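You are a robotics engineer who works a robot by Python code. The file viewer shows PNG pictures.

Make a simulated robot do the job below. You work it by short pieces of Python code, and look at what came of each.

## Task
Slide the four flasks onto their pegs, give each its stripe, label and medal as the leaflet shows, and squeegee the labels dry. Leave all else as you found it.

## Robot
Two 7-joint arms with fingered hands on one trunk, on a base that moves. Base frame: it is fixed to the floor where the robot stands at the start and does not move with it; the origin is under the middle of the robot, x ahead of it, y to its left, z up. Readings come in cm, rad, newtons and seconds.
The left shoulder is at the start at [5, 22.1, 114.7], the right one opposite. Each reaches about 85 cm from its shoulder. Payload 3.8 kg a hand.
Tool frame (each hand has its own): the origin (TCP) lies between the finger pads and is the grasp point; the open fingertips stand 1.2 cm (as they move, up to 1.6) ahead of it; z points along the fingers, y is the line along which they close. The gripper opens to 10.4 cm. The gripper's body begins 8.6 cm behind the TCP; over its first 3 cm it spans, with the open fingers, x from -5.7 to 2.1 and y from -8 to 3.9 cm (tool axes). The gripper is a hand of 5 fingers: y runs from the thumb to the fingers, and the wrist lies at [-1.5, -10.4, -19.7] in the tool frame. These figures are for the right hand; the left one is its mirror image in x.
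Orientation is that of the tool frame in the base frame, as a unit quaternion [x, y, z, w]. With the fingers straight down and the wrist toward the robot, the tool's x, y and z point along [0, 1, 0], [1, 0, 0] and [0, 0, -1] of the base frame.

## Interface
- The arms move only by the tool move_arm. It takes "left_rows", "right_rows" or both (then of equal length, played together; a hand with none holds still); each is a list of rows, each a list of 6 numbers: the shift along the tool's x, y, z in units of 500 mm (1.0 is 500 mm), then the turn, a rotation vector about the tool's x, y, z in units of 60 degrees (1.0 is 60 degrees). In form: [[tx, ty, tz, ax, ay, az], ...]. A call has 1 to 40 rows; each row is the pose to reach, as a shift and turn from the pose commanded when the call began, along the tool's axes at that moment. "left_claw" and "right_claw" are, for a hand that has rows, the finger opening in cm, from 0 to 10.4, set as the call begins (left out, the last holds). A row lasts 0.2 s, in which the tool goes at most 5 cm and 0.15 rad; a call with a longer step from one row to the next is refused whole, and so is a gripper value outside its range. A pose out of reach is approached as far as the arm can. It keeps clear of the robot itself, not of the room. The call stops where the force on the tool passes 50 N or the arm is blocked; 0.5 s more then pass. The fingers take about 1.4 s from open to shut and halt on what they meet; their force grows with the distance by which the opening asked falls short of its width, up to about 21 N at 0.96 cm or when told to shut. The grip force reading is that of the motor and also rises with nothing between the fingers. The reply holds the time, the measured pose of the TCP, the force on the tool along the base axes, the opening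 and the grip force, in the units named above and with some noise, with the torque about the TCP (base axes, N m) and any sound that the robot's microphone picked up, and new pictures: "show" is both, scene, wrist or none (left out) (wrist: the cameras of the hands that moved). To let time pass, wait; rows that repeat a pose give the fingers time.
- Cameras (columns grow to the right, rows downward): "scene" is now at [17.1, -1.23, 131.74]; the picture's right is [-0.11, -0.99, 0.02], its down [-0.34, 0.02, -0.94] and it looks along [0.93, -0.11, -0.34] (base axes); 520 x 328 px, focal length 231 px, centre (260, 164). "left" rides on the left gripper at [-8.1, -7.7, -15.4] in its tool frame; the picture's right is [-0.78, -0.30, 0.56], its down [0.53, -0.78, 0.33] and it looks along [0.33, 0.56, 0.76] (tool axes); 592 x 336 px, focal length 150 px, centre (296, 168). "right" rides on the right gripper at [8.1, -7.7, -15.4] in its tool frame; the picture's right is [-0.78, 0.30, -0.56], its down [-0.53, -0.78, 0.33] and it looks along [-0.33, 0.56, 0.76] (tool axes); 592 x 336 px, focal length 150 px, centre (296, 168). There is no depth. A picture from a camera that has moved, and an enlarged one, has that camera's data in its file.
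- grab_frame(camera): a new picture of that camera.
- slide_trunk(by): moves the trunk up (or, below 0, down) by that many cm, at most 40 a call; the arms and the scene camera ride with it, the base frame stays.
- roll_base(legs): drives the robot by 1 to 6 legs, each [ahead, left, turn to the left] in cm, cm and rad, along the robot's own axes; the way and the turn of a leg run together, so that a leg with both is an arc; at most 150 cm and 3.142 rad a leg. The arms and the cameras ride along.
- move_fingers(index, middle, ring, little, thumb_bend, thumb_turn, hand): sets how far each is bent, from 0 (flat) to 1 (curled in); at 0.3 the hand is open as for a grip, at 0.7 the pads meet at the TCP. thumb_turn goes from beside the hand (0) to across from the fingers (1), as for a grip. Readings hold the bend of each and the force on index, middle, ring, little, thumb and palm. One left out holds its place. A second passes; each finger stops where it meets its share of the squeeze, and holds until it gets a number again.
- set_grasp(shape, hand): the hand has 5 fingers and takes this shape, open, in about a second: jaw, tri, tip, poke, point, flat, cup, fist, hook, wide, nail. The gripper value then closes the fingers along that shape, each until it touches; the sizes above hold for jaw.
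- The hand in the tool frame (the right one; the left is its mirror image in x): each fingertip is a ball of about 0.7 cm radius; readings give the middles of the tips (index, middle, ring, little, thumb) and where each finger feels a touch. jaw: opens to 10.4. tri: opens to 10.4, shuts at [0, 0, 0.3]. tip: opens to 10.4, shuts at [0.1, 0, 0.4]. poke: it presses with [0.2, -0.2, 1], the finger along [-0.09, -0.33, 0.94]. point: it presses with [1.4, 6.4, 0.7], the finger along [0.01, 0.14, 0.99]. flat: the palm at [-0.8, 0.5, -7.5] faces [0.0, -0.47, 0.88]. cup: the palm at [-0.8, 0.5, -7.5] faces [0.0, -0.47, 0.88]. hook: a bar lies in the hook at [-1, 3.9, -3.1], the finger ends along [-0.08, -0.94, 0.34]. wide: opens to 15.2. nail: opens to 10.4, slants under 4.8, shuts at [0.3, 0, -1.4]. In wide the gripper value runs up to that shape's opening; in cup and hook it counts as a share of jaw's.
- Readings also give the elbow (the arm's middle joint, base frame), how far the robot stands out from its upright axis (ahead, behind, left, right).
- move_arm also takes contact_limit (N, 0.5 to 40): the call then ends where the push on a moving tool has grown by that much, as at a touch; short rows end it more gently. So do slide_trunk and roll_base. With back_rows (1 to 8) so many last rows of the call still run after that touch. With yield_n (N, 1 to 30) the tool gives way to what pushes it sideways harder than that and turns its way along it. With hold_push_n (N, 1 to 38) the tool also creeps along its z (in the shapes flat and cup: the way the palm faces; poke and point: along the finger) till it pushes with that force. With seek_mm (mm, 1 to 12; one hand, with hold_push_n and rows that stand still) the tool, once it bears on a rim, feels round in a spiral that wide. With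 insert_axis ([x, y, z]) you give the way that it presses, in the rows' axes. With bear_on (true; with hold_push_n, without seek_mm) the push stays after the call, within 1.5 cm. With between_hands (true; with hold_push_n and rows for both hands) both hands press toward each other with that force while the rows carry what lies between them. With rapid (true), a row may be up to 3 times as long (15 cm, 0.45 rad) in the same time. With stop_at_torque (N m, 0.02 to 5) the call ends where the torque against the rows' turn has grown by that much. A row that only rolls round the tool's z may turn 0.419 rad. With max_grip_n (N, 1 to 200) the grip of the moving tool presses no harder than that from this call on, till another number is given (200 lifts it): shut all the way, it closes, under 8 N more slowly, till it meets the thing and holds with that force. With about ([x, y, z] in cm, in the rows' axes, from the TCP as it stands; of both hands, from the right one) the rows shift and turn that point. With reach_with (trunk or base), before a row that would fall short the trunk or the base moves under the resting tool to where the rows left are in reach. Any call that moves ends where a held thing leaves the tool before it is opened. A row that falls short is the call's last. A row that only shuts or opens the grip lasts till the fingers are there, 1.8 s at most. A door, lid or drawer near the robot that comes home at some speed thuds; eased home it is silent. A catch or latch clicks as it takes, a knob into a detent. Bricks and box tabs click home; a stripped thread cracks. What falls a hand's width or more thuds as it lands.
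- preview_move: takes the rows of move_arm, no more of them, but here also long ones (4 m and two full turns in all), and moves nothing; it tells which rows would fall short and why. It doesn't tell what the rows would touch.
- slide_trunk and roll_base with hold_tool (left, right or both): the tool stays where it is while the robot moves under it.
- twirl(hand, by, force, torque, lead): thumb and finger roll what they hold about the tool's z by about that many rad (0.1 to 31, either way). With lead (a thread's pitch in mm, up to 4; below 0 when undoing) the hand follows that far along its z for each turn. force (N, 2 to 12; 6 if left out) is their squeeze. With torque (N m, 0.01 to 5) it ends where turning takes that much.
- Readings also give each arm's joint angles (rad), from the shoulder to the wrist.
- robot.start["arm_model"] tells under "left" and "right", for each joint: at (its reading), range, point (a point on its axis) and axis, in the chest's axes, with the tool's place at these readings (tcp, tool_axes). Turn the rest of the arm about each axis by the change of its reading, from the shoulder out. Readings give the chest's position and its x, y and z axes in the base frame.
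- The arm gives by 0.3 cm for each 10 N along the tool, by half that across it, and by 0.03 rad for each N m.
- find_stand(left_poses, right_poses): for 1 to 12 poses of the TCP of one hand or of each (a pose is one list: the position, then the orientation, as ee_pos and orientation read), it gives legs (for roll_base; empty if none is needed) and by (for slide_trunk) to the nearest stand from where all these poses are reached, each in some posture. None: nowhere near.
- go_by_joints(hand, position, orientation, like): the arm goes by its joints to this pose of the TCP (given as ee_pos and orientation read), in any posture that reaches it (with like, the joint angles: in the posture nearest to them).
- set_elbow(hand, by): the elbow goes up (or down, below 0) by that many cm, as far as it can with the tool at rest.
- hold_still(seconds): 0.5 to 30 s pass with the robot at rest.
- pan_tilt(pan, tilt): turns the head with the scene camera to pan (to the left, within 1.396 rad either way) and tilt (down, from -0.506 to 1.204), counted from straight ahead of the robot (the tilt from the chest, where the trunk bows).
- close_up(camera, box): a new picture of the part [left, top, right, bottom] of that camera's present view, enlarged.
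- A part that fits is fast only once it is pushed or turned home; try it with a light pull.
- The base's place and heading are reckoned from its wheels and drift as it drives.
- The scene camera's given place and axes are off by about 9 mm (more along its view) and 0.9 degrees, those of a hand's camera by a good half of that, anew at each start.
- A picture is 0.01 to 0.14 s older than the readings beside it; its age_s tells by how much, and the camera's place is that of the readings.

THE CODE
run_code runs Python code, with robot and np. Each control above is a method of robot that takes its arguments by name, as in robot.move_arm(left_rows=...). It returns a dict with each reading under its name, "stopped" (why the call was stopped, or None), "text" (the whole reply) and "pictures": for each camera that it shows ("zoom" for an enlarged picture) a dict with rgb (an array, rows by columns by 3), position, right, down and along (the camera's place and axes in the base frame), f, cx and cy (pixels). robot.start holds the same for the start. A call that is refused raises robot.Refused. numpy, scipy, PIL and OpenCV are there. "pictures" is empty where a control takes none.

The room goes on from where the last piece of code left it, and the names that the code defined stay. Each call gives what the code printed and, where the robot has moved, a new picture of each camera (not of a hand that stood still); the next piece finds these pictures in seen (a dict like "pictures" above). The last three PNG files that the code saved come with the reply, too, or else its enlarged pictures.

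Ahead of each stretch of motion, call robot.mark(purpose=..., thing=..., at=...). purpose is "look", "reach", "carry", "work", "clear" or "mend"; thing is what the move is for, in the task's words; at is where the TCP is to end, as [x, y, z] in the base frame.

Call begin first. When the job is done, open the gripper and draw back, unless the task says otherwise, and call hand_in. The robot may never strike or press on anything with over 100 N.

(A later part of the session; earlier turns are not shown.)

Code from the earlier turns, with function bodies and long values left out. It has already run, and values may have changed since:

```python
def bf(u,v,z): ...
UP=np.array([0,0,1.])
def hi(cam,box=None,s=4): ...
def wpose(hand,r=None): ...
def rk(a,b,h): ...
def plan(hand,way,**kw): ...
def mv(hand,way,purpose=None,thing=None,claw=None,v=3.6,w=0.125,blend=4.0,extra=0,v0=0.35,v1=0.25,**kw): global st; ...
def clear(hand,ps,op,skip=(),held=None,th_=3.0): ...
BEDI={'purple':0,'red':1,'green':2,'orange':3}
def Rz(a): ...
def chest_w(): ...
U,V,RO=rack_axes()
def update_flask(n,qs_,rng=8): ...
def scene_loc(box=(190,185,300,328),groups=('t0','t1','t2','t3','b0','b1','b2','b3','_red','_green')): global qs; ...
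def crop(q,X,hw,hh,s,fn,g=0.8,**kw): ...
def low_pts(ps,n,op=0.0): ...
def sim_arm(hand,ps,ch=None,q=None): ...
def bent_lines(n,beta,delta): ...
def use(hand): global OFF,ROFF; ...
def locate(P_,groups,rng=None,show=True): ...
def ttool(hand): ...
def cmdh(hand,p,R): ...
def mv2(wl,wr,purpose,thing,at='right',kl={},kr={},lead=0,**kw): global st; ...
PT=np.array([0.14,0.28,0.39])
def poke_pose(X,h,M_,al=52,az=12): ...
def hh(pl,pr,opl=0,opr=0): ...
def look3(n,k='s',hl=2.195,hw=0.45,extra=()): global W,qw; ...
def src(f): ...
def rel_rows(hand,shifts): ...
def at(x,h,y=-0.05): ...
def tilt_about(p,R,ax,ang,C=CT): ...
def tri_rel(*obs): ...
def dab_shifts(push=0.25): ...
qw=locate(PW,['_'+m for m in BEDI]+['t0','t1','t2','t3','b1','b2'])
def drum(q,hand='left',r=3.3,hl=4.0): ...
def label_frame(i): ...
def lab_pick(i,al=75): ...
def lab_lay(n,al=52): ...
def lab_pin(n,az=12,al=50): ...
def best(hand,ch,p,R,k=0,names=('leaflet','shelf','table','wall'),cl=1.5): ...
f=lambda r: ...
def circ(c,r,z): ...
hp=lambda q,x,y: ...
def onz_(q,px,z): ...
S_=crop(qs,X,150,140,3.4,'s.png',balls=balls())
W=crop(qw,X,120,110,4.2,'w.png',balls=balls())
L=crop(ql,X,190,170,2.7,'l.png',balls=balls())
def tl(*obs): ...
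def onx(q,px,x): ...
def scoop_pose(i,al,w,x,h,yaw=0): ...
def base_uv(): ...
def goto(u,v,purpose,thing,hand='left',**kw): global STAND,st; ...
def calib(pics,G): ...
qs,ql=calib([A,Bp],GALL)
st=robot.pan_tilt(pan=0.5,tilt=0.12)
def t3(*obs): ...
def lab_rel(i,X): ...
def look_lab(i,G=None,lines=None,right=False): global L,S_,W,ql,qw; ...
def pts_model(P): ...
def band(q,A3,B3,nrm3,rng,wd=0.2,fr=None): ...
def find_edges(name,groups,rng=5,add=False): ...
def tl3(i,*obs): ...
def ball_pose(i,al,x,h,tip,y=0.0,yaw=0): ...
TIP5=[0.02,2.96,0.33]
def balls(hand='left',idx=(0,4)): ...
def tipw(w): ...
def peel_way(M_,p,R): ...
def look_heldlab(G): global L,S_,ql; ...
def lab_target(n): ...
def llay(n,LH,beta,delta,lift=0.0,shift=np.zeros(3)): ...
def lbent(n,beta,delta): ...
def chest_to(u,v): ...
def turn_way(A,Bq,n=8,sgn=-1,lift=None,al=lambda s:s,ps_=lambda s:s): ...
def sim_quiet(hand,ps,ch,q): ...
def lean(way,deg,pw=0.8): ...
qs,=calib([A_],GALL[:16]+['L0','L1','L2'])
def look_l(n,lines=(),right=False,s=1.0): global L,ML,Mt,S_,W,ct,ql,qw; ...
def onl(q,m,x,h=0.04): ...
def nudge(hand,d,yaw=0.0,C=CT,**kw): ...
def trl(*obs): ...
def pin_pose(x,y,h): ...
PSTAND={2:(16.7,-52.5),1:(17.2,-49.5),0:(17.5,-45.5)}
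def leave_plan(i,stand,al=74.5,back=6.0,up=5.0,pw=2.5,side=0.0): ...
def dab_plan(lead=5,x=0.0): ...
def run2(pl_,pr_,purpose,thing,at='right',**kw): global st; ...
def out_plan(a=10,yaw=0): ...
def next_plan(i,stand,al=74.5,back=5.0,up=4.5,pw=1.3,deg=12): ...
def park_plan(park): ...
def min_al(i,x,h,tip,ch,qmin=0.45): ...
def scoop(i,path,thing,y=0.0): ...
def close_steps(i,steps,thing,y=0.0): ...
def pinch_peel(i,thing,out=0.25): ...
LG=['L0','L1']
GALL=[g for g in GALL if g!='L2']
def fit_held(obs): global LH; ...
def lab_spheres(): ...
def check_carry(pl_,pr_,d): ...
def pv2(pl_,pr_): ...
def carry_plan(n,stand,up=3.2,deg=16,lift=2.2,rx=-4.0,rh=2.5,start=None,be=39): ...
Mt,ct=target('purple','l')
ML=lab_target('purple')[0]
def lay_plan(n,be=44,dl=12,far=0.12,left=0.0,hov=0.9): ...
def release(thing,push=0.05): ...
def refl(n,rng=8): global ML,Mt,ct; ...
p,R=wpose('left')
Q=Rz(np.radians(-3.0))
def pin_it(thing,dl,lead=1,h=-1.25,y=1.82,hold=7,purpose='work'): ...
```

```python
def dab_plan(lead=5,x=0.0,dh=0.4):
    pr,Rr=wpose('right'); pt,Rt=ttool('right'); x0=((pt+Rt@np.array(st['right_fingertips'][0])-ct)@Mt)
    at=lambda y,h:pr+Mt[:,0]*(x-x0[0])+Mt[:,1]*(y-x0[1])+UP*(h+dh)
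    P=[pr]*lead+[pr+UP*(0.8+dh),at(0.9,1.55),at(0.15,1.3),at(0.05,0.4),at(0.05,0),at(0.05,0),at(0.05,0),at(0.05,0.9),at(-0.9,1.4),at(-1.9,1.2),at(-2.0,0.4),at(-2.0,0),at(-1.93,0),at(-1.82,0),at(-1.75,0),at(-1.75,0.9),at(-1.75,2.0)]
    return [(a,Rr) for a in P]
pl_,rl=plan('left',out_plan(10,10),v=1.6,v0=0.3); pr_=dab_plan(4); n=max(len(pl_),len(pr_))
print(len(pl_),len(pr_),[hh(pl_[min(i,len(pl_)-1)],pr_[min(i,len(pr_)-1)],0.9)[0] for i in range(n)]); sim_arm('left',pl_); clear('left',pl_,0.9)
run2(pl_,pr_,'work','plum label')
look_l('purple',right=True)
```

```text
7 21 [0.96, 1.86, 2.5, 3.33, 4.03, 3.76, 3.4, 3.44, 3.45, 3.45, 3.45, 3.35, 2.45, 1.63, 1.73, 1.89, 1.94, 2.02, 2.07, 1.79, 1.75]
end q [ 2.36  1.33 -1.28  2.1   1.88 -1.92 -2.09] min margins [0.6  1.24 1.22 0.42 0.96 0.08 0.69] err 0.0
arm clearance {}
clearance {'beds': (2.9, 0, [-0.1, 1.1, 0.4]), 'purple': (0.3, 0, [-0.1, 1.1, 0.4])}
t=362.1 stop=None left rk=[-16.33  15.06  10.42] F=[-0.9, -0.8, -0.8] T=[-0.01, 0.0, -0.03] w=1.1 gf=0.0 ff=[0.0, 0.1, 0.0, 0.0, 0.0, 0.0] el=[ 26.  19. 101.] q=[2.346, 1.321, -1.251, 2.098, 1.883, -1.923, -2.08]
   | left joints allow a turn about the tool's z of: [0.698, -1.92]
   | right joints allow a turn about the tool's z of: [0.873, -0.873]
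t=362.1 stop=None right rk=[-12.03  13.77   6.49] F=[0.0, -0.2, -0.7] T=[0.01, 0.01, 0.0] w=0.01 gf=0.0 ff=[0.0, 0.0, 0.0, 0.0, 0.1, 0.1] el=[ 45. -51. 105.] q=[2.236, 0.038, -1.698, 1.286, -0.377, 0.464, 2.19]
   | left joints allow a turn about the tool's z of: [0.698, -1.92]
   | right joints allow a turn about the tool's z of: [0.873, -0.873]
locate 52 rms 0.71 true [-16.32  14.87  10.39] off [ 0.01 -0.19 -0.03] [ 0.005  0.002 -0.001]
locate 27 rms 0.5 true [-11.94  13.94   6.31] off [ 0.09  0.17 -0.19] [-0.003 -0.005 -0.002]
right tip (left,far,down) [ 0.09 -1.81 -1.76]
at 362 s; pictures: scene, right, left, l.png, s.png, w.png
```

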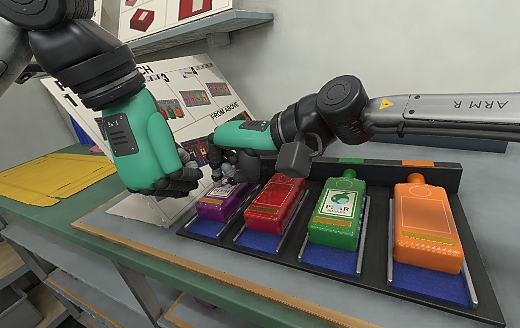

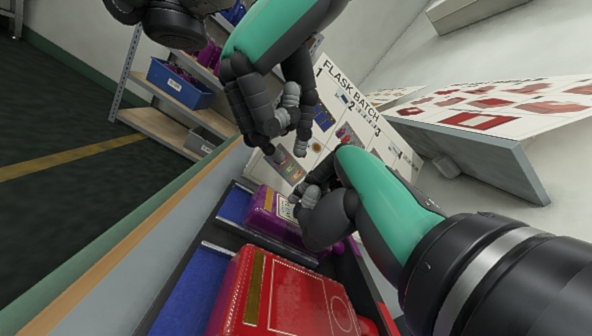

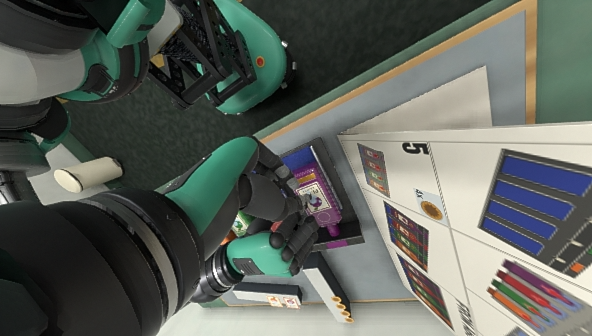

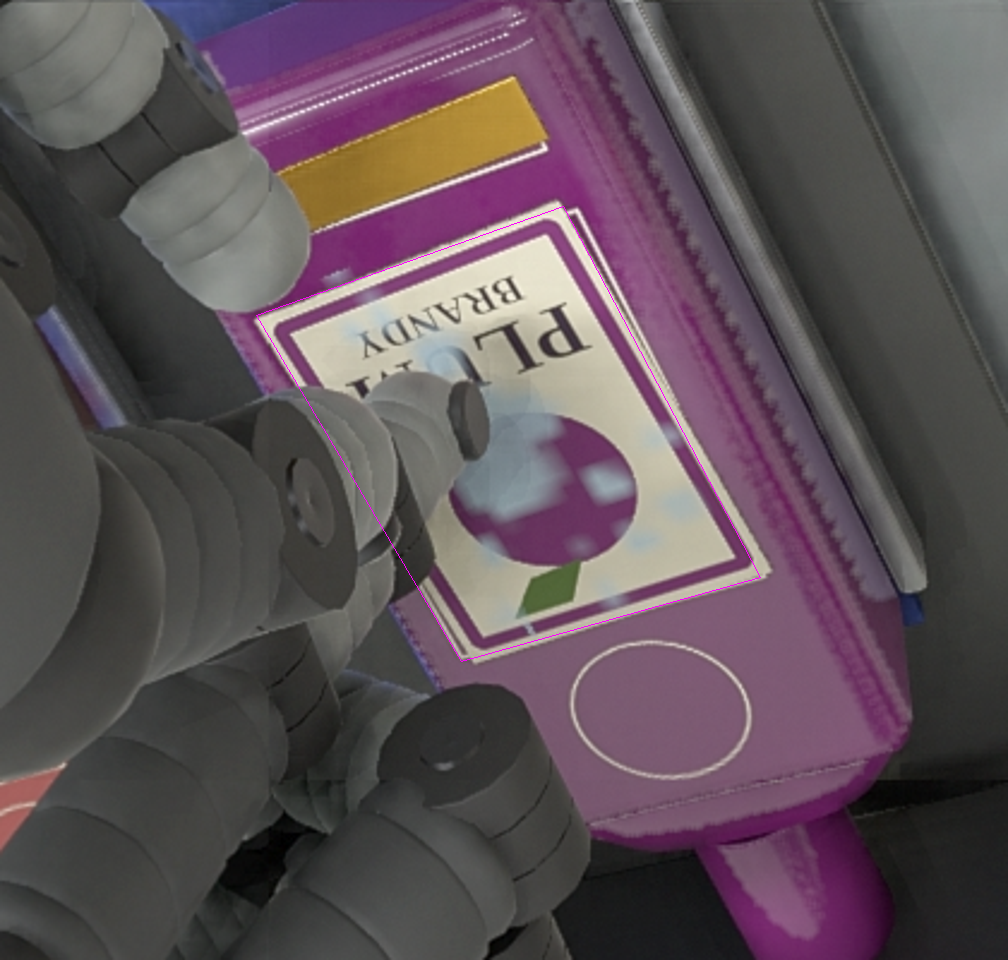

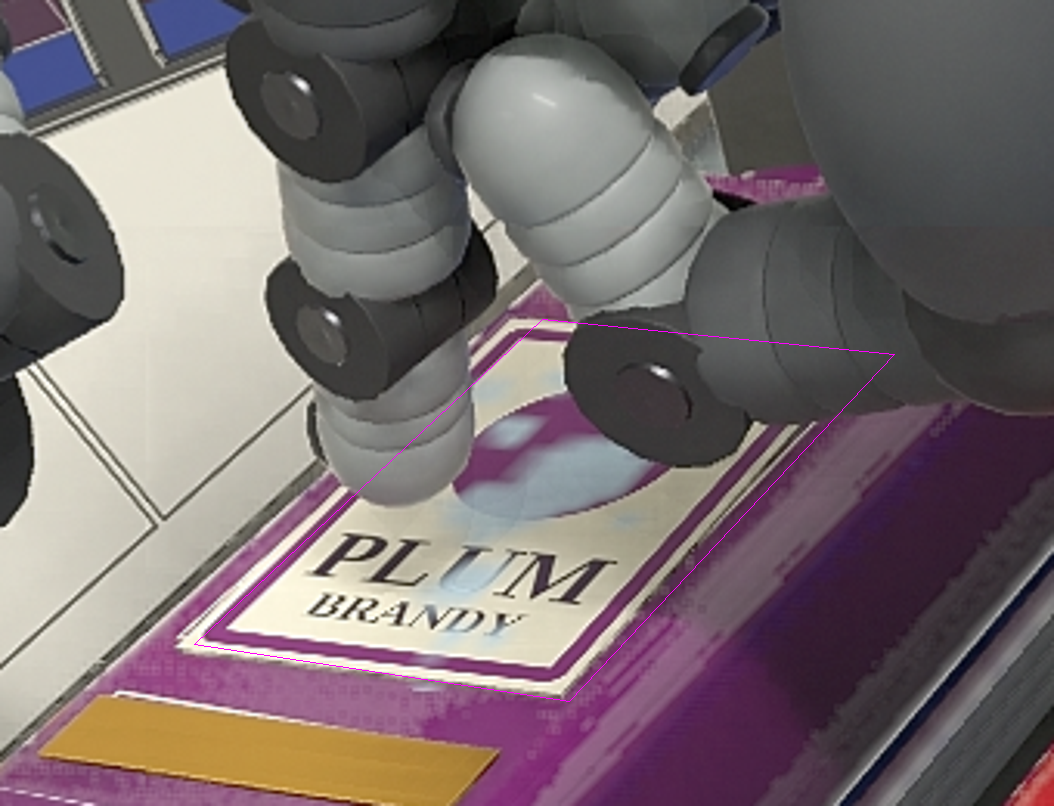

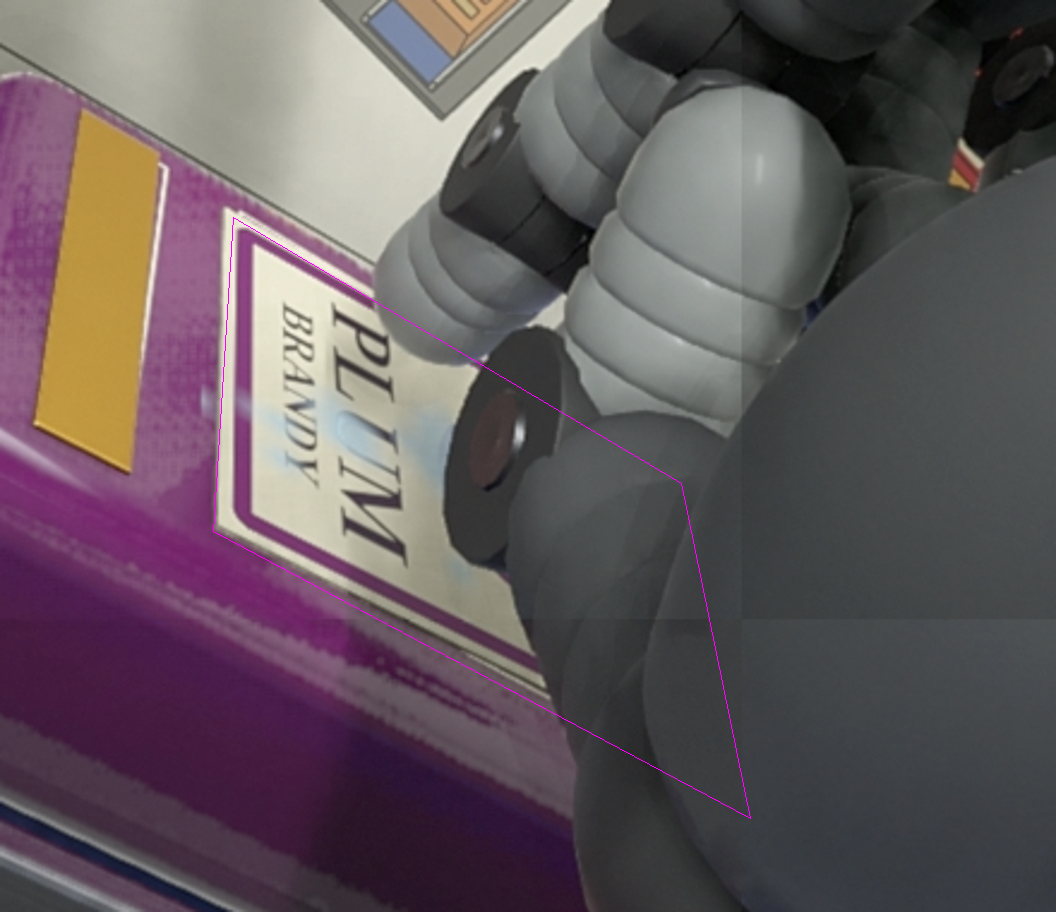

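```python
def to_next(i,stand,up=5.5,back=5.0,deg=16,pw=1.3):
    u0,v0=base_uv()
    pl_,rl=plan('left',next_plan(i,stand,deg=deg,up=up,back=back,pw=pw,al=76),v=3.2,w=0.14,v0=0.25)
    pr_,rr=plan('right',park_plan(bf(u0+53.7,v0+0.7,98.5)),v=3.6,v0=0.4); n=max(len(pl_),len(pr_))
    print(len(pl_),len(pr_),[hh(pl_[min(k,len(pl_)-1)],pr_[min(k,len(pr_)-1)],min(5,1+1.5*k))[0] for k in range(n)])
    sim_arm('left',pl_); clear('left',pl_,5); sim_arm('right',pr_); clear('right',pr_,0)
    d=U*(stand[0]-u0)+V*(stand[1]-v0); print('roll')
    clear('left',[(pl_[-1][0]+d*s,pl_[-1][1]) for s in np.linspace(0,1,9)],5,th_=5); clear('right',[(pr_[-1][0]+d*s,pr_[-1][1]) for s in np.linspace(0,1,9)],0,th_=5)
    return pl_,pr_
pl_,pr_=to_next(1,PSTAND[1])
for u_,v_ in ((16.4,-49.5),(17,-49.5),(17.5,-49.5),(17,-52),(17,-47)):
    ch=chest_to(u_,v_); print(u_,v_,[min_al(1,x,h,t_,ch) for x,h,t_ in ((.95,.3,TIP5),(.35,-1,TIP5),(-.15,-1.1,TIP5),(-.38,.45,tipw(1.3)),(-.13,.45,tipw(0)))])
```

```text
23 10 [2.45, 3.6, 3.69, 4.85, 6.06, 7.49, 9.15, 10.68, 12.05, 13.14, 13.21, 12.9, 12.95, 13.18, 13.52, 14.12, 14.93, 14.37, 13.56, 12.63, 12.17, 12.05, 12.08]
end q [ 2.28  0.5  -1.43  0.97  1.54 -1.59  0.28] min margins [0.6  0.9  1.13 0.39 1.   0.1  0.98] err 0.0
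arm clearance {'leaflet': (5.8, 17, 2)}
clearance {'purple': (2.8, 2, [-0.6, 3.2, 0.4]), 'stripes': (2.5, 22, [1.1, 3.2, 0.4])}
end q [ 2.27  0.83 -1.64  1.69 -0.33  0.84  2.07] min margins [0.68 0.5  0.87 0.82 2.49 1.16 0.79] err 0.0
arm clearance {}
clearance {'purple': (1.7, 0, [0.1, -0.7, 0.3])}
roll
clearance {'rackwall': (4.3, 0, [-0.0, -3.2, 0.3]), 'stripes': (2.5, 0, [1.1, 3.2, 0.4]), 'labels': (4.5, 8, [1.1, 3.2, 0.4])}
clearance {'orange': (4.7, 1, [0.1, -0.7, 0.3])}
16.4 -49.5 [np.float64(75.25), np.float64(73.25), np.float64(72.0), np.float64(76.25), np.float64(78.25)]
17 -49.5 [np.float64(74.0), np.float64(71.75), np.float64(70.5), np.float64(74.75), np.float64(76.75)]
17.5 -49.5 [np.float64(72.75), np.float64(70.5), np.float64(69.25), np.float64(73.5), np.float64(75.5)]
17 -52 [np.float64(74.0), np.float64(71.75), np.float64(70.5), np.float64(74.75), np.float64(76.75)]
17 -47 [np.float64(74.25), np.float64(72.0), np.float64(70.75), np.float64(75.0), np.float64(77.0)]
at 362 s; pictures: none, as the robot has not moved
```

```python
PSTAND[1]=(17.4,-49.5)
pl_,pr_=to_next(1,PSTAND[1])
run2(pl_,pr_,'reach','apricot label',at='left',left_claw=5.0,max_grip_n=200)
scene_loc((150,120,500,310),GALL)
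for n in BEDI: update_flask(n,[qs],8)
crop(qs,rk(-8,0,4),960,480,0.7,'f.png')
if st['stopped'] is None:
    goto(*PSTAND[1],'reach','apricot label')
    K=calib([hi('scene',[60,100,480,328],4),dict(hi('left',[200,0,520,336],4))],GALL)
    look_lab(1,LG+['M0','M1','M2','M3'])
```

```text
23 10 [2.45, 3.61, 3.69, 4.87, 6.07, 7.51, 9.17, 10.69, 12.05, 13.14, 13.22, 12.89, 12.94, 13.16, 13.49, 14.08, 14.87, 14.38, 13.57, 12.62, 12.12, 11.99, 12.01]
end q [ 2.28  0.51 -1.43  0.98  1.54 -1.59  0.29] min margins [0.6  0.91 1.14 0.39 1.   0.1  0.98] err 0.0
arm clearance {'leaflet': (5.8, 17, 2)}
clearance {'purple': (2.8, 2, [-0.6, 3.2, 0.4]), 'stripes': (2.5, 22, [1.1, 3.2, 0.4])}
end q [ 2.27  0.83 -1.64  1.69 -0.33  0.84  2.07] min margins [0.68 0.5  0.87 0.82 2.49 1.16 0.79] err 0.0
arm clearance {}
clearance {'purple': (1.7, 0, [0.1, -0.7, 0.3])}
roll
clearance {'rackwall': (4.2, 0, [-0.0, -3.2, 0.3]), 'stripes': (2.5, 0, [1.1, 3.2, 0.4]), 'labels': (4.5, 8, [1.1, 3.2, 0.4])}
clearance {'orange': (4.7, 1, [0.1, -0.7, 0.3])}
t=367.0 stop=None left rk=[5.81 3.09 9.57] F=[0.8, -0.4, 0.6] T=[0.0, 0.0, -0.04] w=4.94 gf=0.0 ff=[0.0, 0.1, 0.0, 0.0, 0.1, 0.0] el=[ 42.   3. 106.] q=[2.302, 0.511, -1.456, 0.988, 1.557, -1.588, 0.293]
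   | left joints allow a turn about the tool's z of: [0.698, -1.222]
   | right joints allow a turn about the tool's z of: [0.698, -5.585]
t=367.0 stop=None right rk=[-10.26 -14.23  10.3 ] F=[0.4, 0.6, -0.5] T=[0.02, -0.01, 0.01] w=0.01 gf=0.1 ff=[0.0, 0.0, 0.1, 0.1, 0.0, 0.1] el=[ 37. -72. 103.] q=[2.271, 0.82, -1.639, 1.684, -0.335, 0.846, 2.073]
   | left joints allow a turn about the tool's z of: [0.698, -1.222]
   | right joints allow a turn about the tool's z of: [0.698, -5.585]
purple 34 rms 0.53 [-9.96  14.136  0.009] -> [-9.96  14.326 -0.001]
red 37 rms 0.35 [-9.954  4.874 -0.003] -> [-9.953  4.865 -0.003]
green 35 rms 0.72 [-9.994 -4.63  -0.002] -> [-9.985 -4.63  -0.002]
orange 32 rms 0.27 [ -9.979 -14.09   -0.004] -> [ -9.981 -14.089  -0.004]
None 369.2 [33.83, -40.84, 0.336] [ 13.38 -18.55   0.02]
K7_0_e (214, 0.58)
K7_1_e (57, 0.49)
{'st7.x': -0.367, 'st7.y': 0.185, 'st7.a': 0.011, 'st7.z': 0.057, 'st7.rx': -0.002, 'st7.ry': -0.001} base [ 17.93 -50.27]
locate 59 rms 0.36 true [ 18.91 -15.07   9.46] off [ 0.15 -0.04 -0.14] [ 0.005 -0.002 -0.002]
index [0.03, 3.3, 0.37] (beyond edge, right, up) [-3.87  0.45  5.28]
thumb [0.0, -3.28, 0.34] (beyond edge, right, up) [-10.25   0.57   6.88]
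at 369 s; pictures: scene, right, left, f.png, l.png, s.png
```

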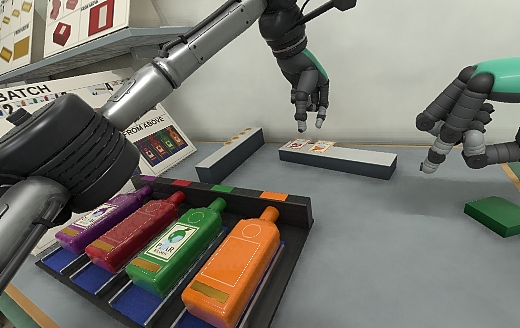

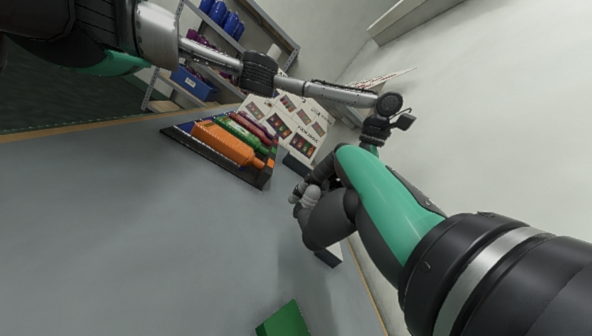

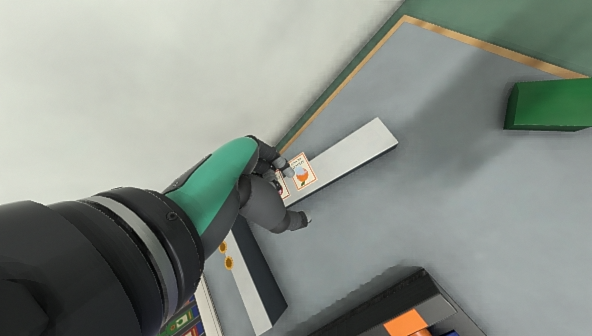

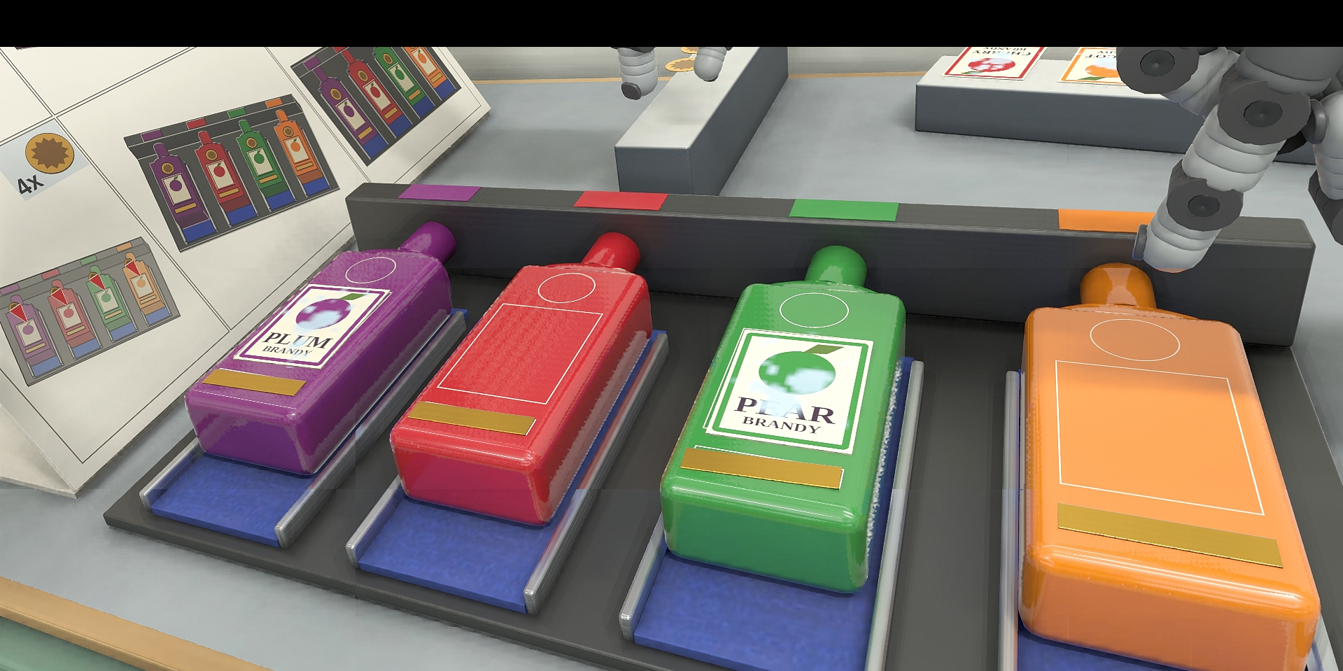

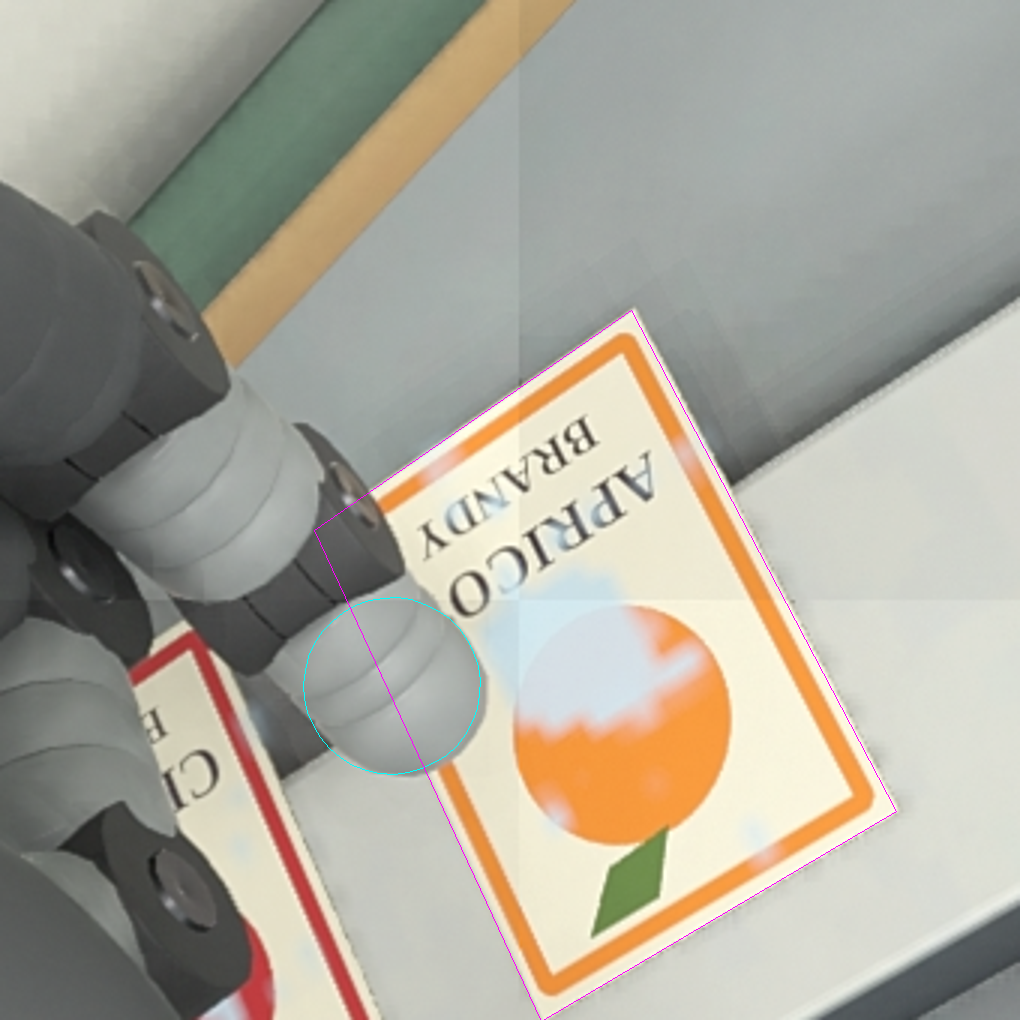

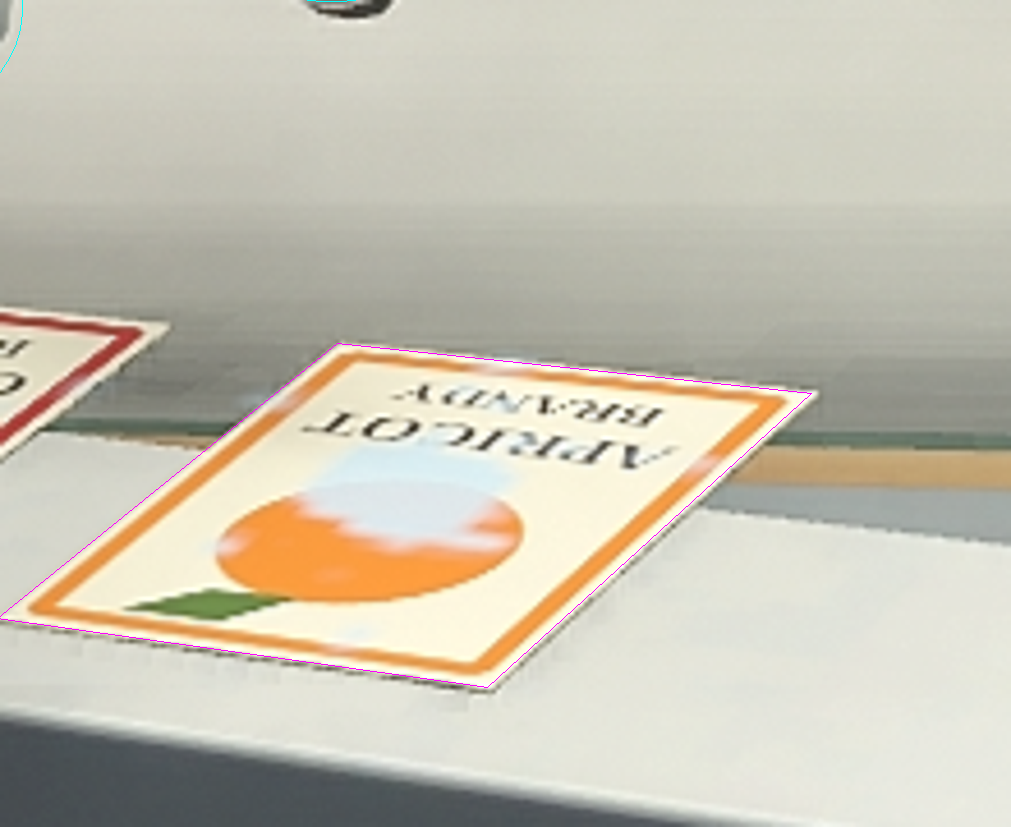

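```python
ch=chest_w(); print([min_al(1,x,h,t_,ch) for x,h,t_ in ((.95,.3,TIP5),(.35,-1,TIP5),(-.15,-1.1,TIP5),(-.38,.45,tipw(1.3)),(-.13,.45,tipw(0)))])
H1=ball_pose(1,75.5,1.05,2.4,TIP5); H2=ball_pose(1,75,1.0,0.3,TIP5)
way=[(*H1,1.8),H2]
ps,_=plan('left',way,v=2.0); sim_arm('left',ps); clear('left',ps,5,th_=6)
mv('left',way,'reach','apricot label',v=2.0,v1=0.2)
look_lab(1,LG+['M0','M1','M2','M3'])
```

```text
[np.float64(73.25), np.float64(71.0), np.float64(70.0), np.float64(74.0), np.float64(76.0)]
end q [ 2.22  0.29 -1.48  0.59  1.54 -1.5   0.09] min margins [0.68 0.67 1.09 0.51 1.31 0.43 2.74] err 0.0
arm clearance {'green': (5.1, 5, 2), 'orange': (5.9, 5, 1)}
clearance {'labels': (0.3, 5, [1.1, 3.2, 0.4]), 'wall': (2.1, 4, [4.3, 4.3, -6.5]), 'table': (2.5, 5, [1.1, 3.2, 0.4])}
t=370.9 stop=None left rk=[ 23.85 -15.59   4.67] F=[0.5, -0.4, 0.2] T=[-0.01, -0.01, 0.02] w=4.94 gf=0.1 ff=[0.0, 0.0, 0.0, 0.0, 0.0, 0.1] el=[ 58. -21. 105.] q=[2.211, 0.291, -1.454, 0.597, 1.511, -1.501, 0.103]
   | left joints allow a turn about the tool's z of: [0.175, -0.873]
   rows 7 err [-0.11  0.08  0.12] [ 0.006 -0.004  0.004]
locate 45 rms 0.29 true [ 24.03 -15.67   4.49] off [ 0.18 -0.09 -0.18] [-0.001 -0.002 -0.004]
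index [0.03, 3.3, 0.37] (beyond edge, right, up) [ 1.24 -0.03  0.27]
thumb [0.0, -3.28, 0.34] (beyond edge, right, up) [-5.11  0.02  1.98]
at 371 s; pictures: scene, left, l.png, s.png
```

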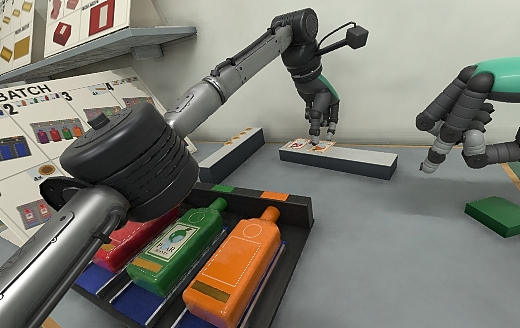

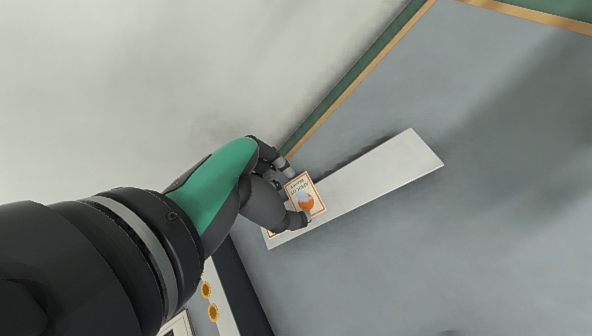

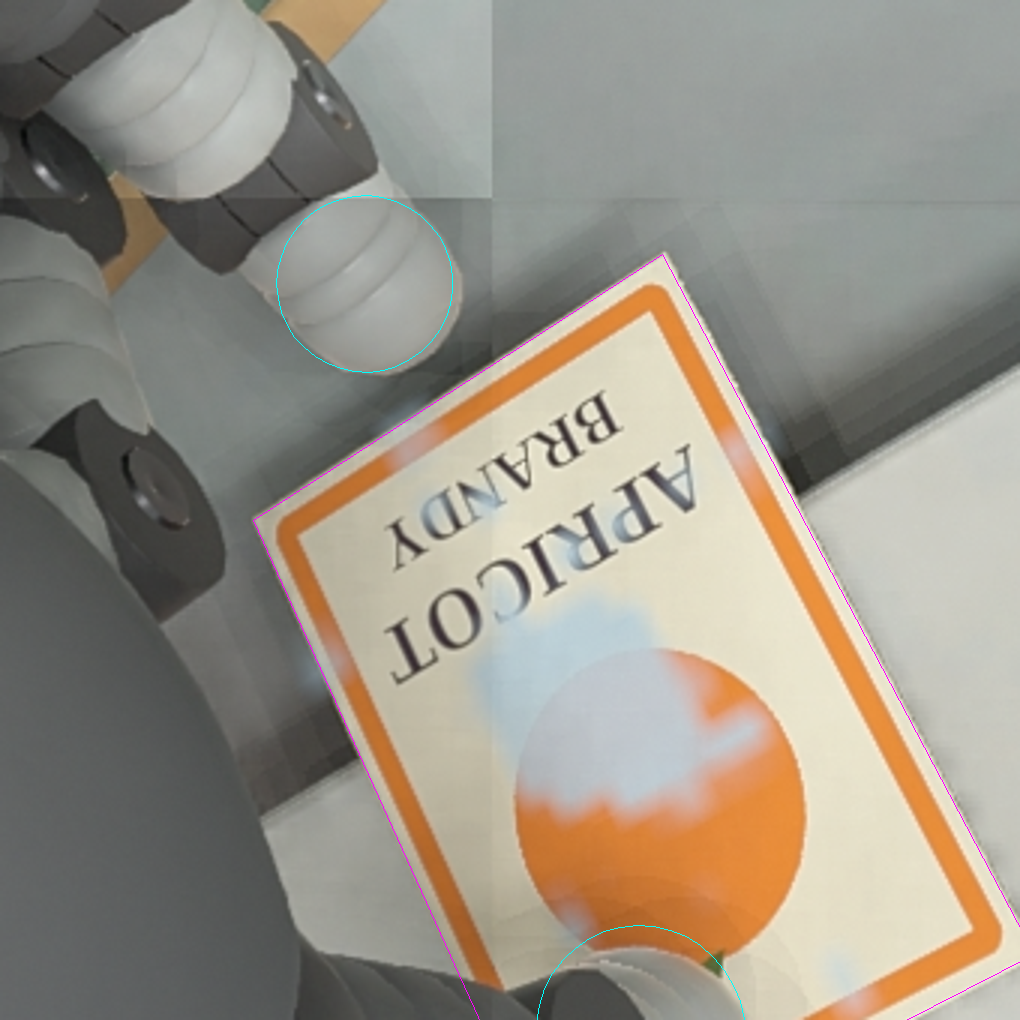

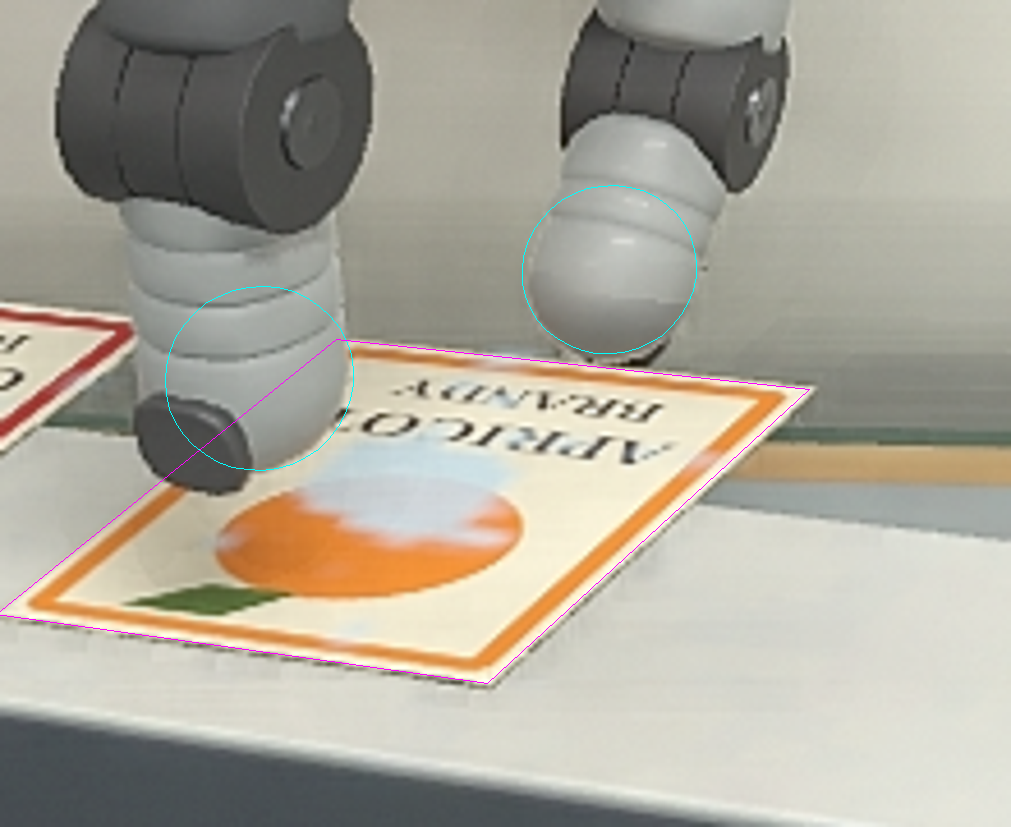

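```python
PATH3=[(73.75,.85,-.5),(71.75,.35,-1.0),(70.75,-.15,-1.1),(70.75,-.34,-.45),(71.25,-.62,.1)]
scoop(1,PATH3,'apricot label')
```

```text
end q [ 2.22  0.29 -1.46  0.59  1.52 -1.57  0.1 ] min margins [0.75 0.65 1.1  0.49 1.34 0.43 2.91] err 0.0
arm clearance {'green': (4.6, 2, 2), 'orange': (5.3, 2, 2)}
t=372.7 stop=None left rk=[ 22.53 -15.26   4.44] F=[-0.3, 0.8, -0.2] T=[0.01, 0.02, -0.02] w=4.94 gf=0.2 ff=[0.1, 0.0, 0.0, 0.0, 0.0, 0.0] el=[ 58. -22. 104.] q=[2.213, 0.274, -1.443, 0.559, 1.517, -1.574, 0.075]
   | left joints allow a turn about the tool's z of: [0.175, -0.873]
   rows 7 err [ 0.12  0.02 -0.13] [-0.008  0.001 -0.006]
locate 18 rms 0.37 true [ 22.63 -15.35   4.48] off [ 0.1  -0.09  0.04] [-0.    -0.002 -0.003]
index [0.03, 3.3, 0.37] (beyond edge, right, up) [-0.29 -0.01  0.04]
thumb [0.0, -3.28, 0.34] (beyond edge, right, up) [-6.5  -0.02  2.19]
at 373 s; pictures: scene, left, l.png, s.png
```

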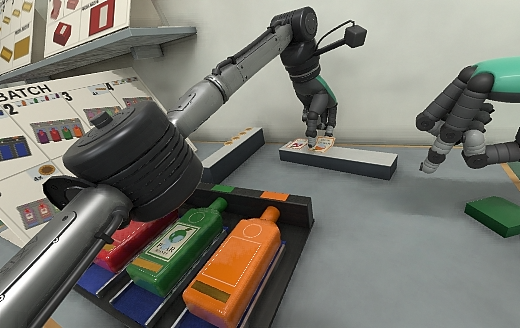

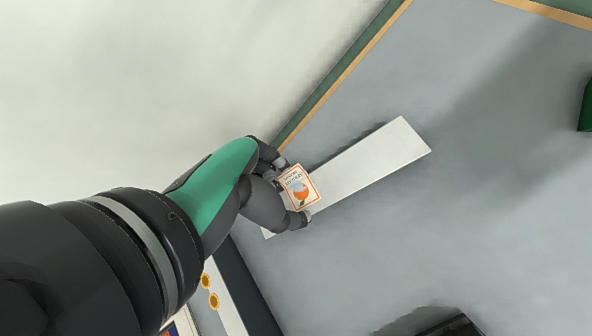

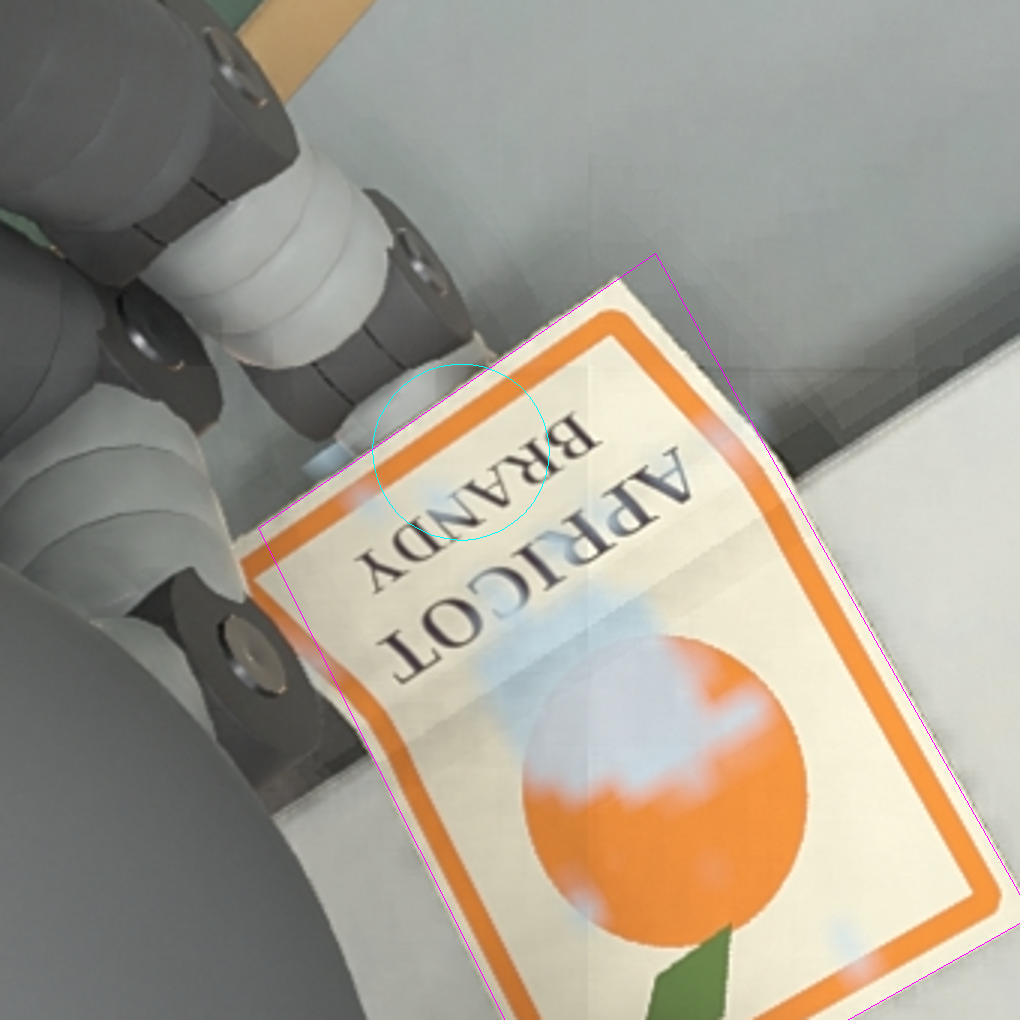

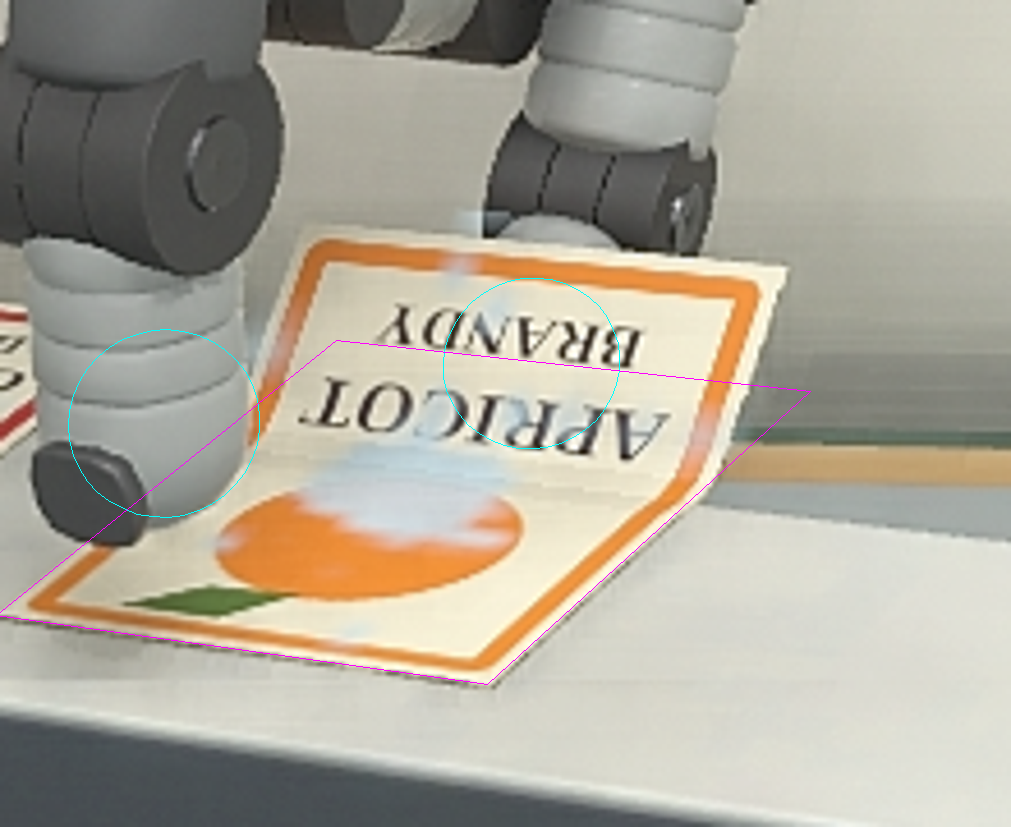

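```python
close_steps(1,[(4.2,73,-.32,.1),(2.7,75,-.32,.2),(1.3,76.75,-.40,.45)],'apricot label')
p,R=ttool('left'); print('TCP rel',lab_rel(1,p))
pinch_peel(1,'apricot label')
LG=['L0']; GALL=[g for g in GALL if g!='L1']
look_heldlab(LG+['t2','t3','_orange','_green','M0','M1','M2','M3'])
```

```text
t=373.6 stop=None left rk=[ 23.09 -15.42   4.14] F=[-0.3, -0.5, 0.2] T=[-0.01, 0.02, 0.0] w=3.64 gf=0.2 ff=[0.1, 0.0, 0.1, 0.0, 0.0, 0.1] el=[ 58. -21. 104.] q=[2.204, 0.297, -1.445, 0.604, 1.503, -1.539, 0.105]
   | left joints allow a turn about the tool's z of: [0.175, -0.873]
   rows 2 err [-0.   -0.01 -0.02] [0.001 0.001 0.005]
t=374.5 stop=None left rk=[ 23.69 -15.54   3.97] F=[-0.6, -0.7, -0.4] T=[0.01, -0.01, -0.03] w=3.09 gf=3.6 ff=[0.1, 0.0, 0.0, 0.0, 0.1, 0.0] el=[ 57. -21. 104.] q=[2.196, 0.316, -1.44, 0.646, 1.492, -1.501, 0.117]
   | left joints allow a turn about the tool's z of: [0.349, -0.873]
   rows 2 err [-0.08  0.02 -0.01] [ 0.005  0.    -0.003]
t=375.4 stop=None left rk=[ 24.44 -15.71   4.08] F=[-0.5, -0.1, 0.3] T=[0.0, -0.02, -0.02] w=1.5 gf=0.1 ff=[0.2, 0.0, 0.0, 0.0, 0.1, 0.0] el=[ 57. -21. 104.] q=[2.192, 0.316, -1.431, 0.642, 1.487, -1.47, 0.115]
   | left joints allow a turn about the tool's z of: [0.175, -0.873]
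   rows 2 err [ 0.11 -0.03  0.06] [-0.001  0.    -0.004]
TCP rel [-1.33  0.02  1.1 ]
t=377.5 stop=None left rk=[ 24.62 -15.72   4.12] F=[-1.8, 1.4, 0.0] T=[0.01, -0.01, 0.02] w=0.02 gf=4.2 ff=[2.5, 0.0, 0.1, 0.0, 4.5, 0.0] el=[ 57. -22. 104.] q=[2.194, 0.288, -1.429, 0.59, 1.485, -1.47, 0.093]
   | left_mean force: [-1.22, 0.05, 0.06]
   | left_touch: [[-0.1, 0.08, 0.1], -, -, -, [0.06, -0.11, 0.64]]
   | right_mean force: [-0.09, -0.33, -0.03]
   | left joints allow a turn about the tool's z of: [0.175, -0.873]
   rows 5 err [-0.07  0.04  0.04] [-0. -0.  0.]
[-0.23, 0.54, 0.48] [-0.04, -0.75, 0.35]
t=379.4 stop=None left rk=[ 22.11 -15.32   9.24] F=[0.2, 0.2, -0.2] T=[-0.01, 0.03, 0.0] w=0.02 gf=3.9 ff=[3.1, 0.0, 0.0, 0.0, 3.3, 0.0] el=[ 56. -19. 106.] q=[2.278, 0.356, -1.435, 0.705, 1.52, -1.557, 0.143]
   | left_touch: [[-0.14, 0.0, 0.33], -, -, -, [-0.07, 0.0, 0.44]]
   | left joints allow a turn about the tool's z of: [0.349, -0.873]
   rows 8 err [ 0.13 -0.18 -0.18] [-0.001 -0.001  0.   ]
locate 44 rms 0.27 true [ 22.23 -15.26   9.2 ] off [ 0.11  0.06 -0.04] [ 0.002 -0.002 -0.003]
at 379 s; pictures: scene, left, l.png, s.png
```

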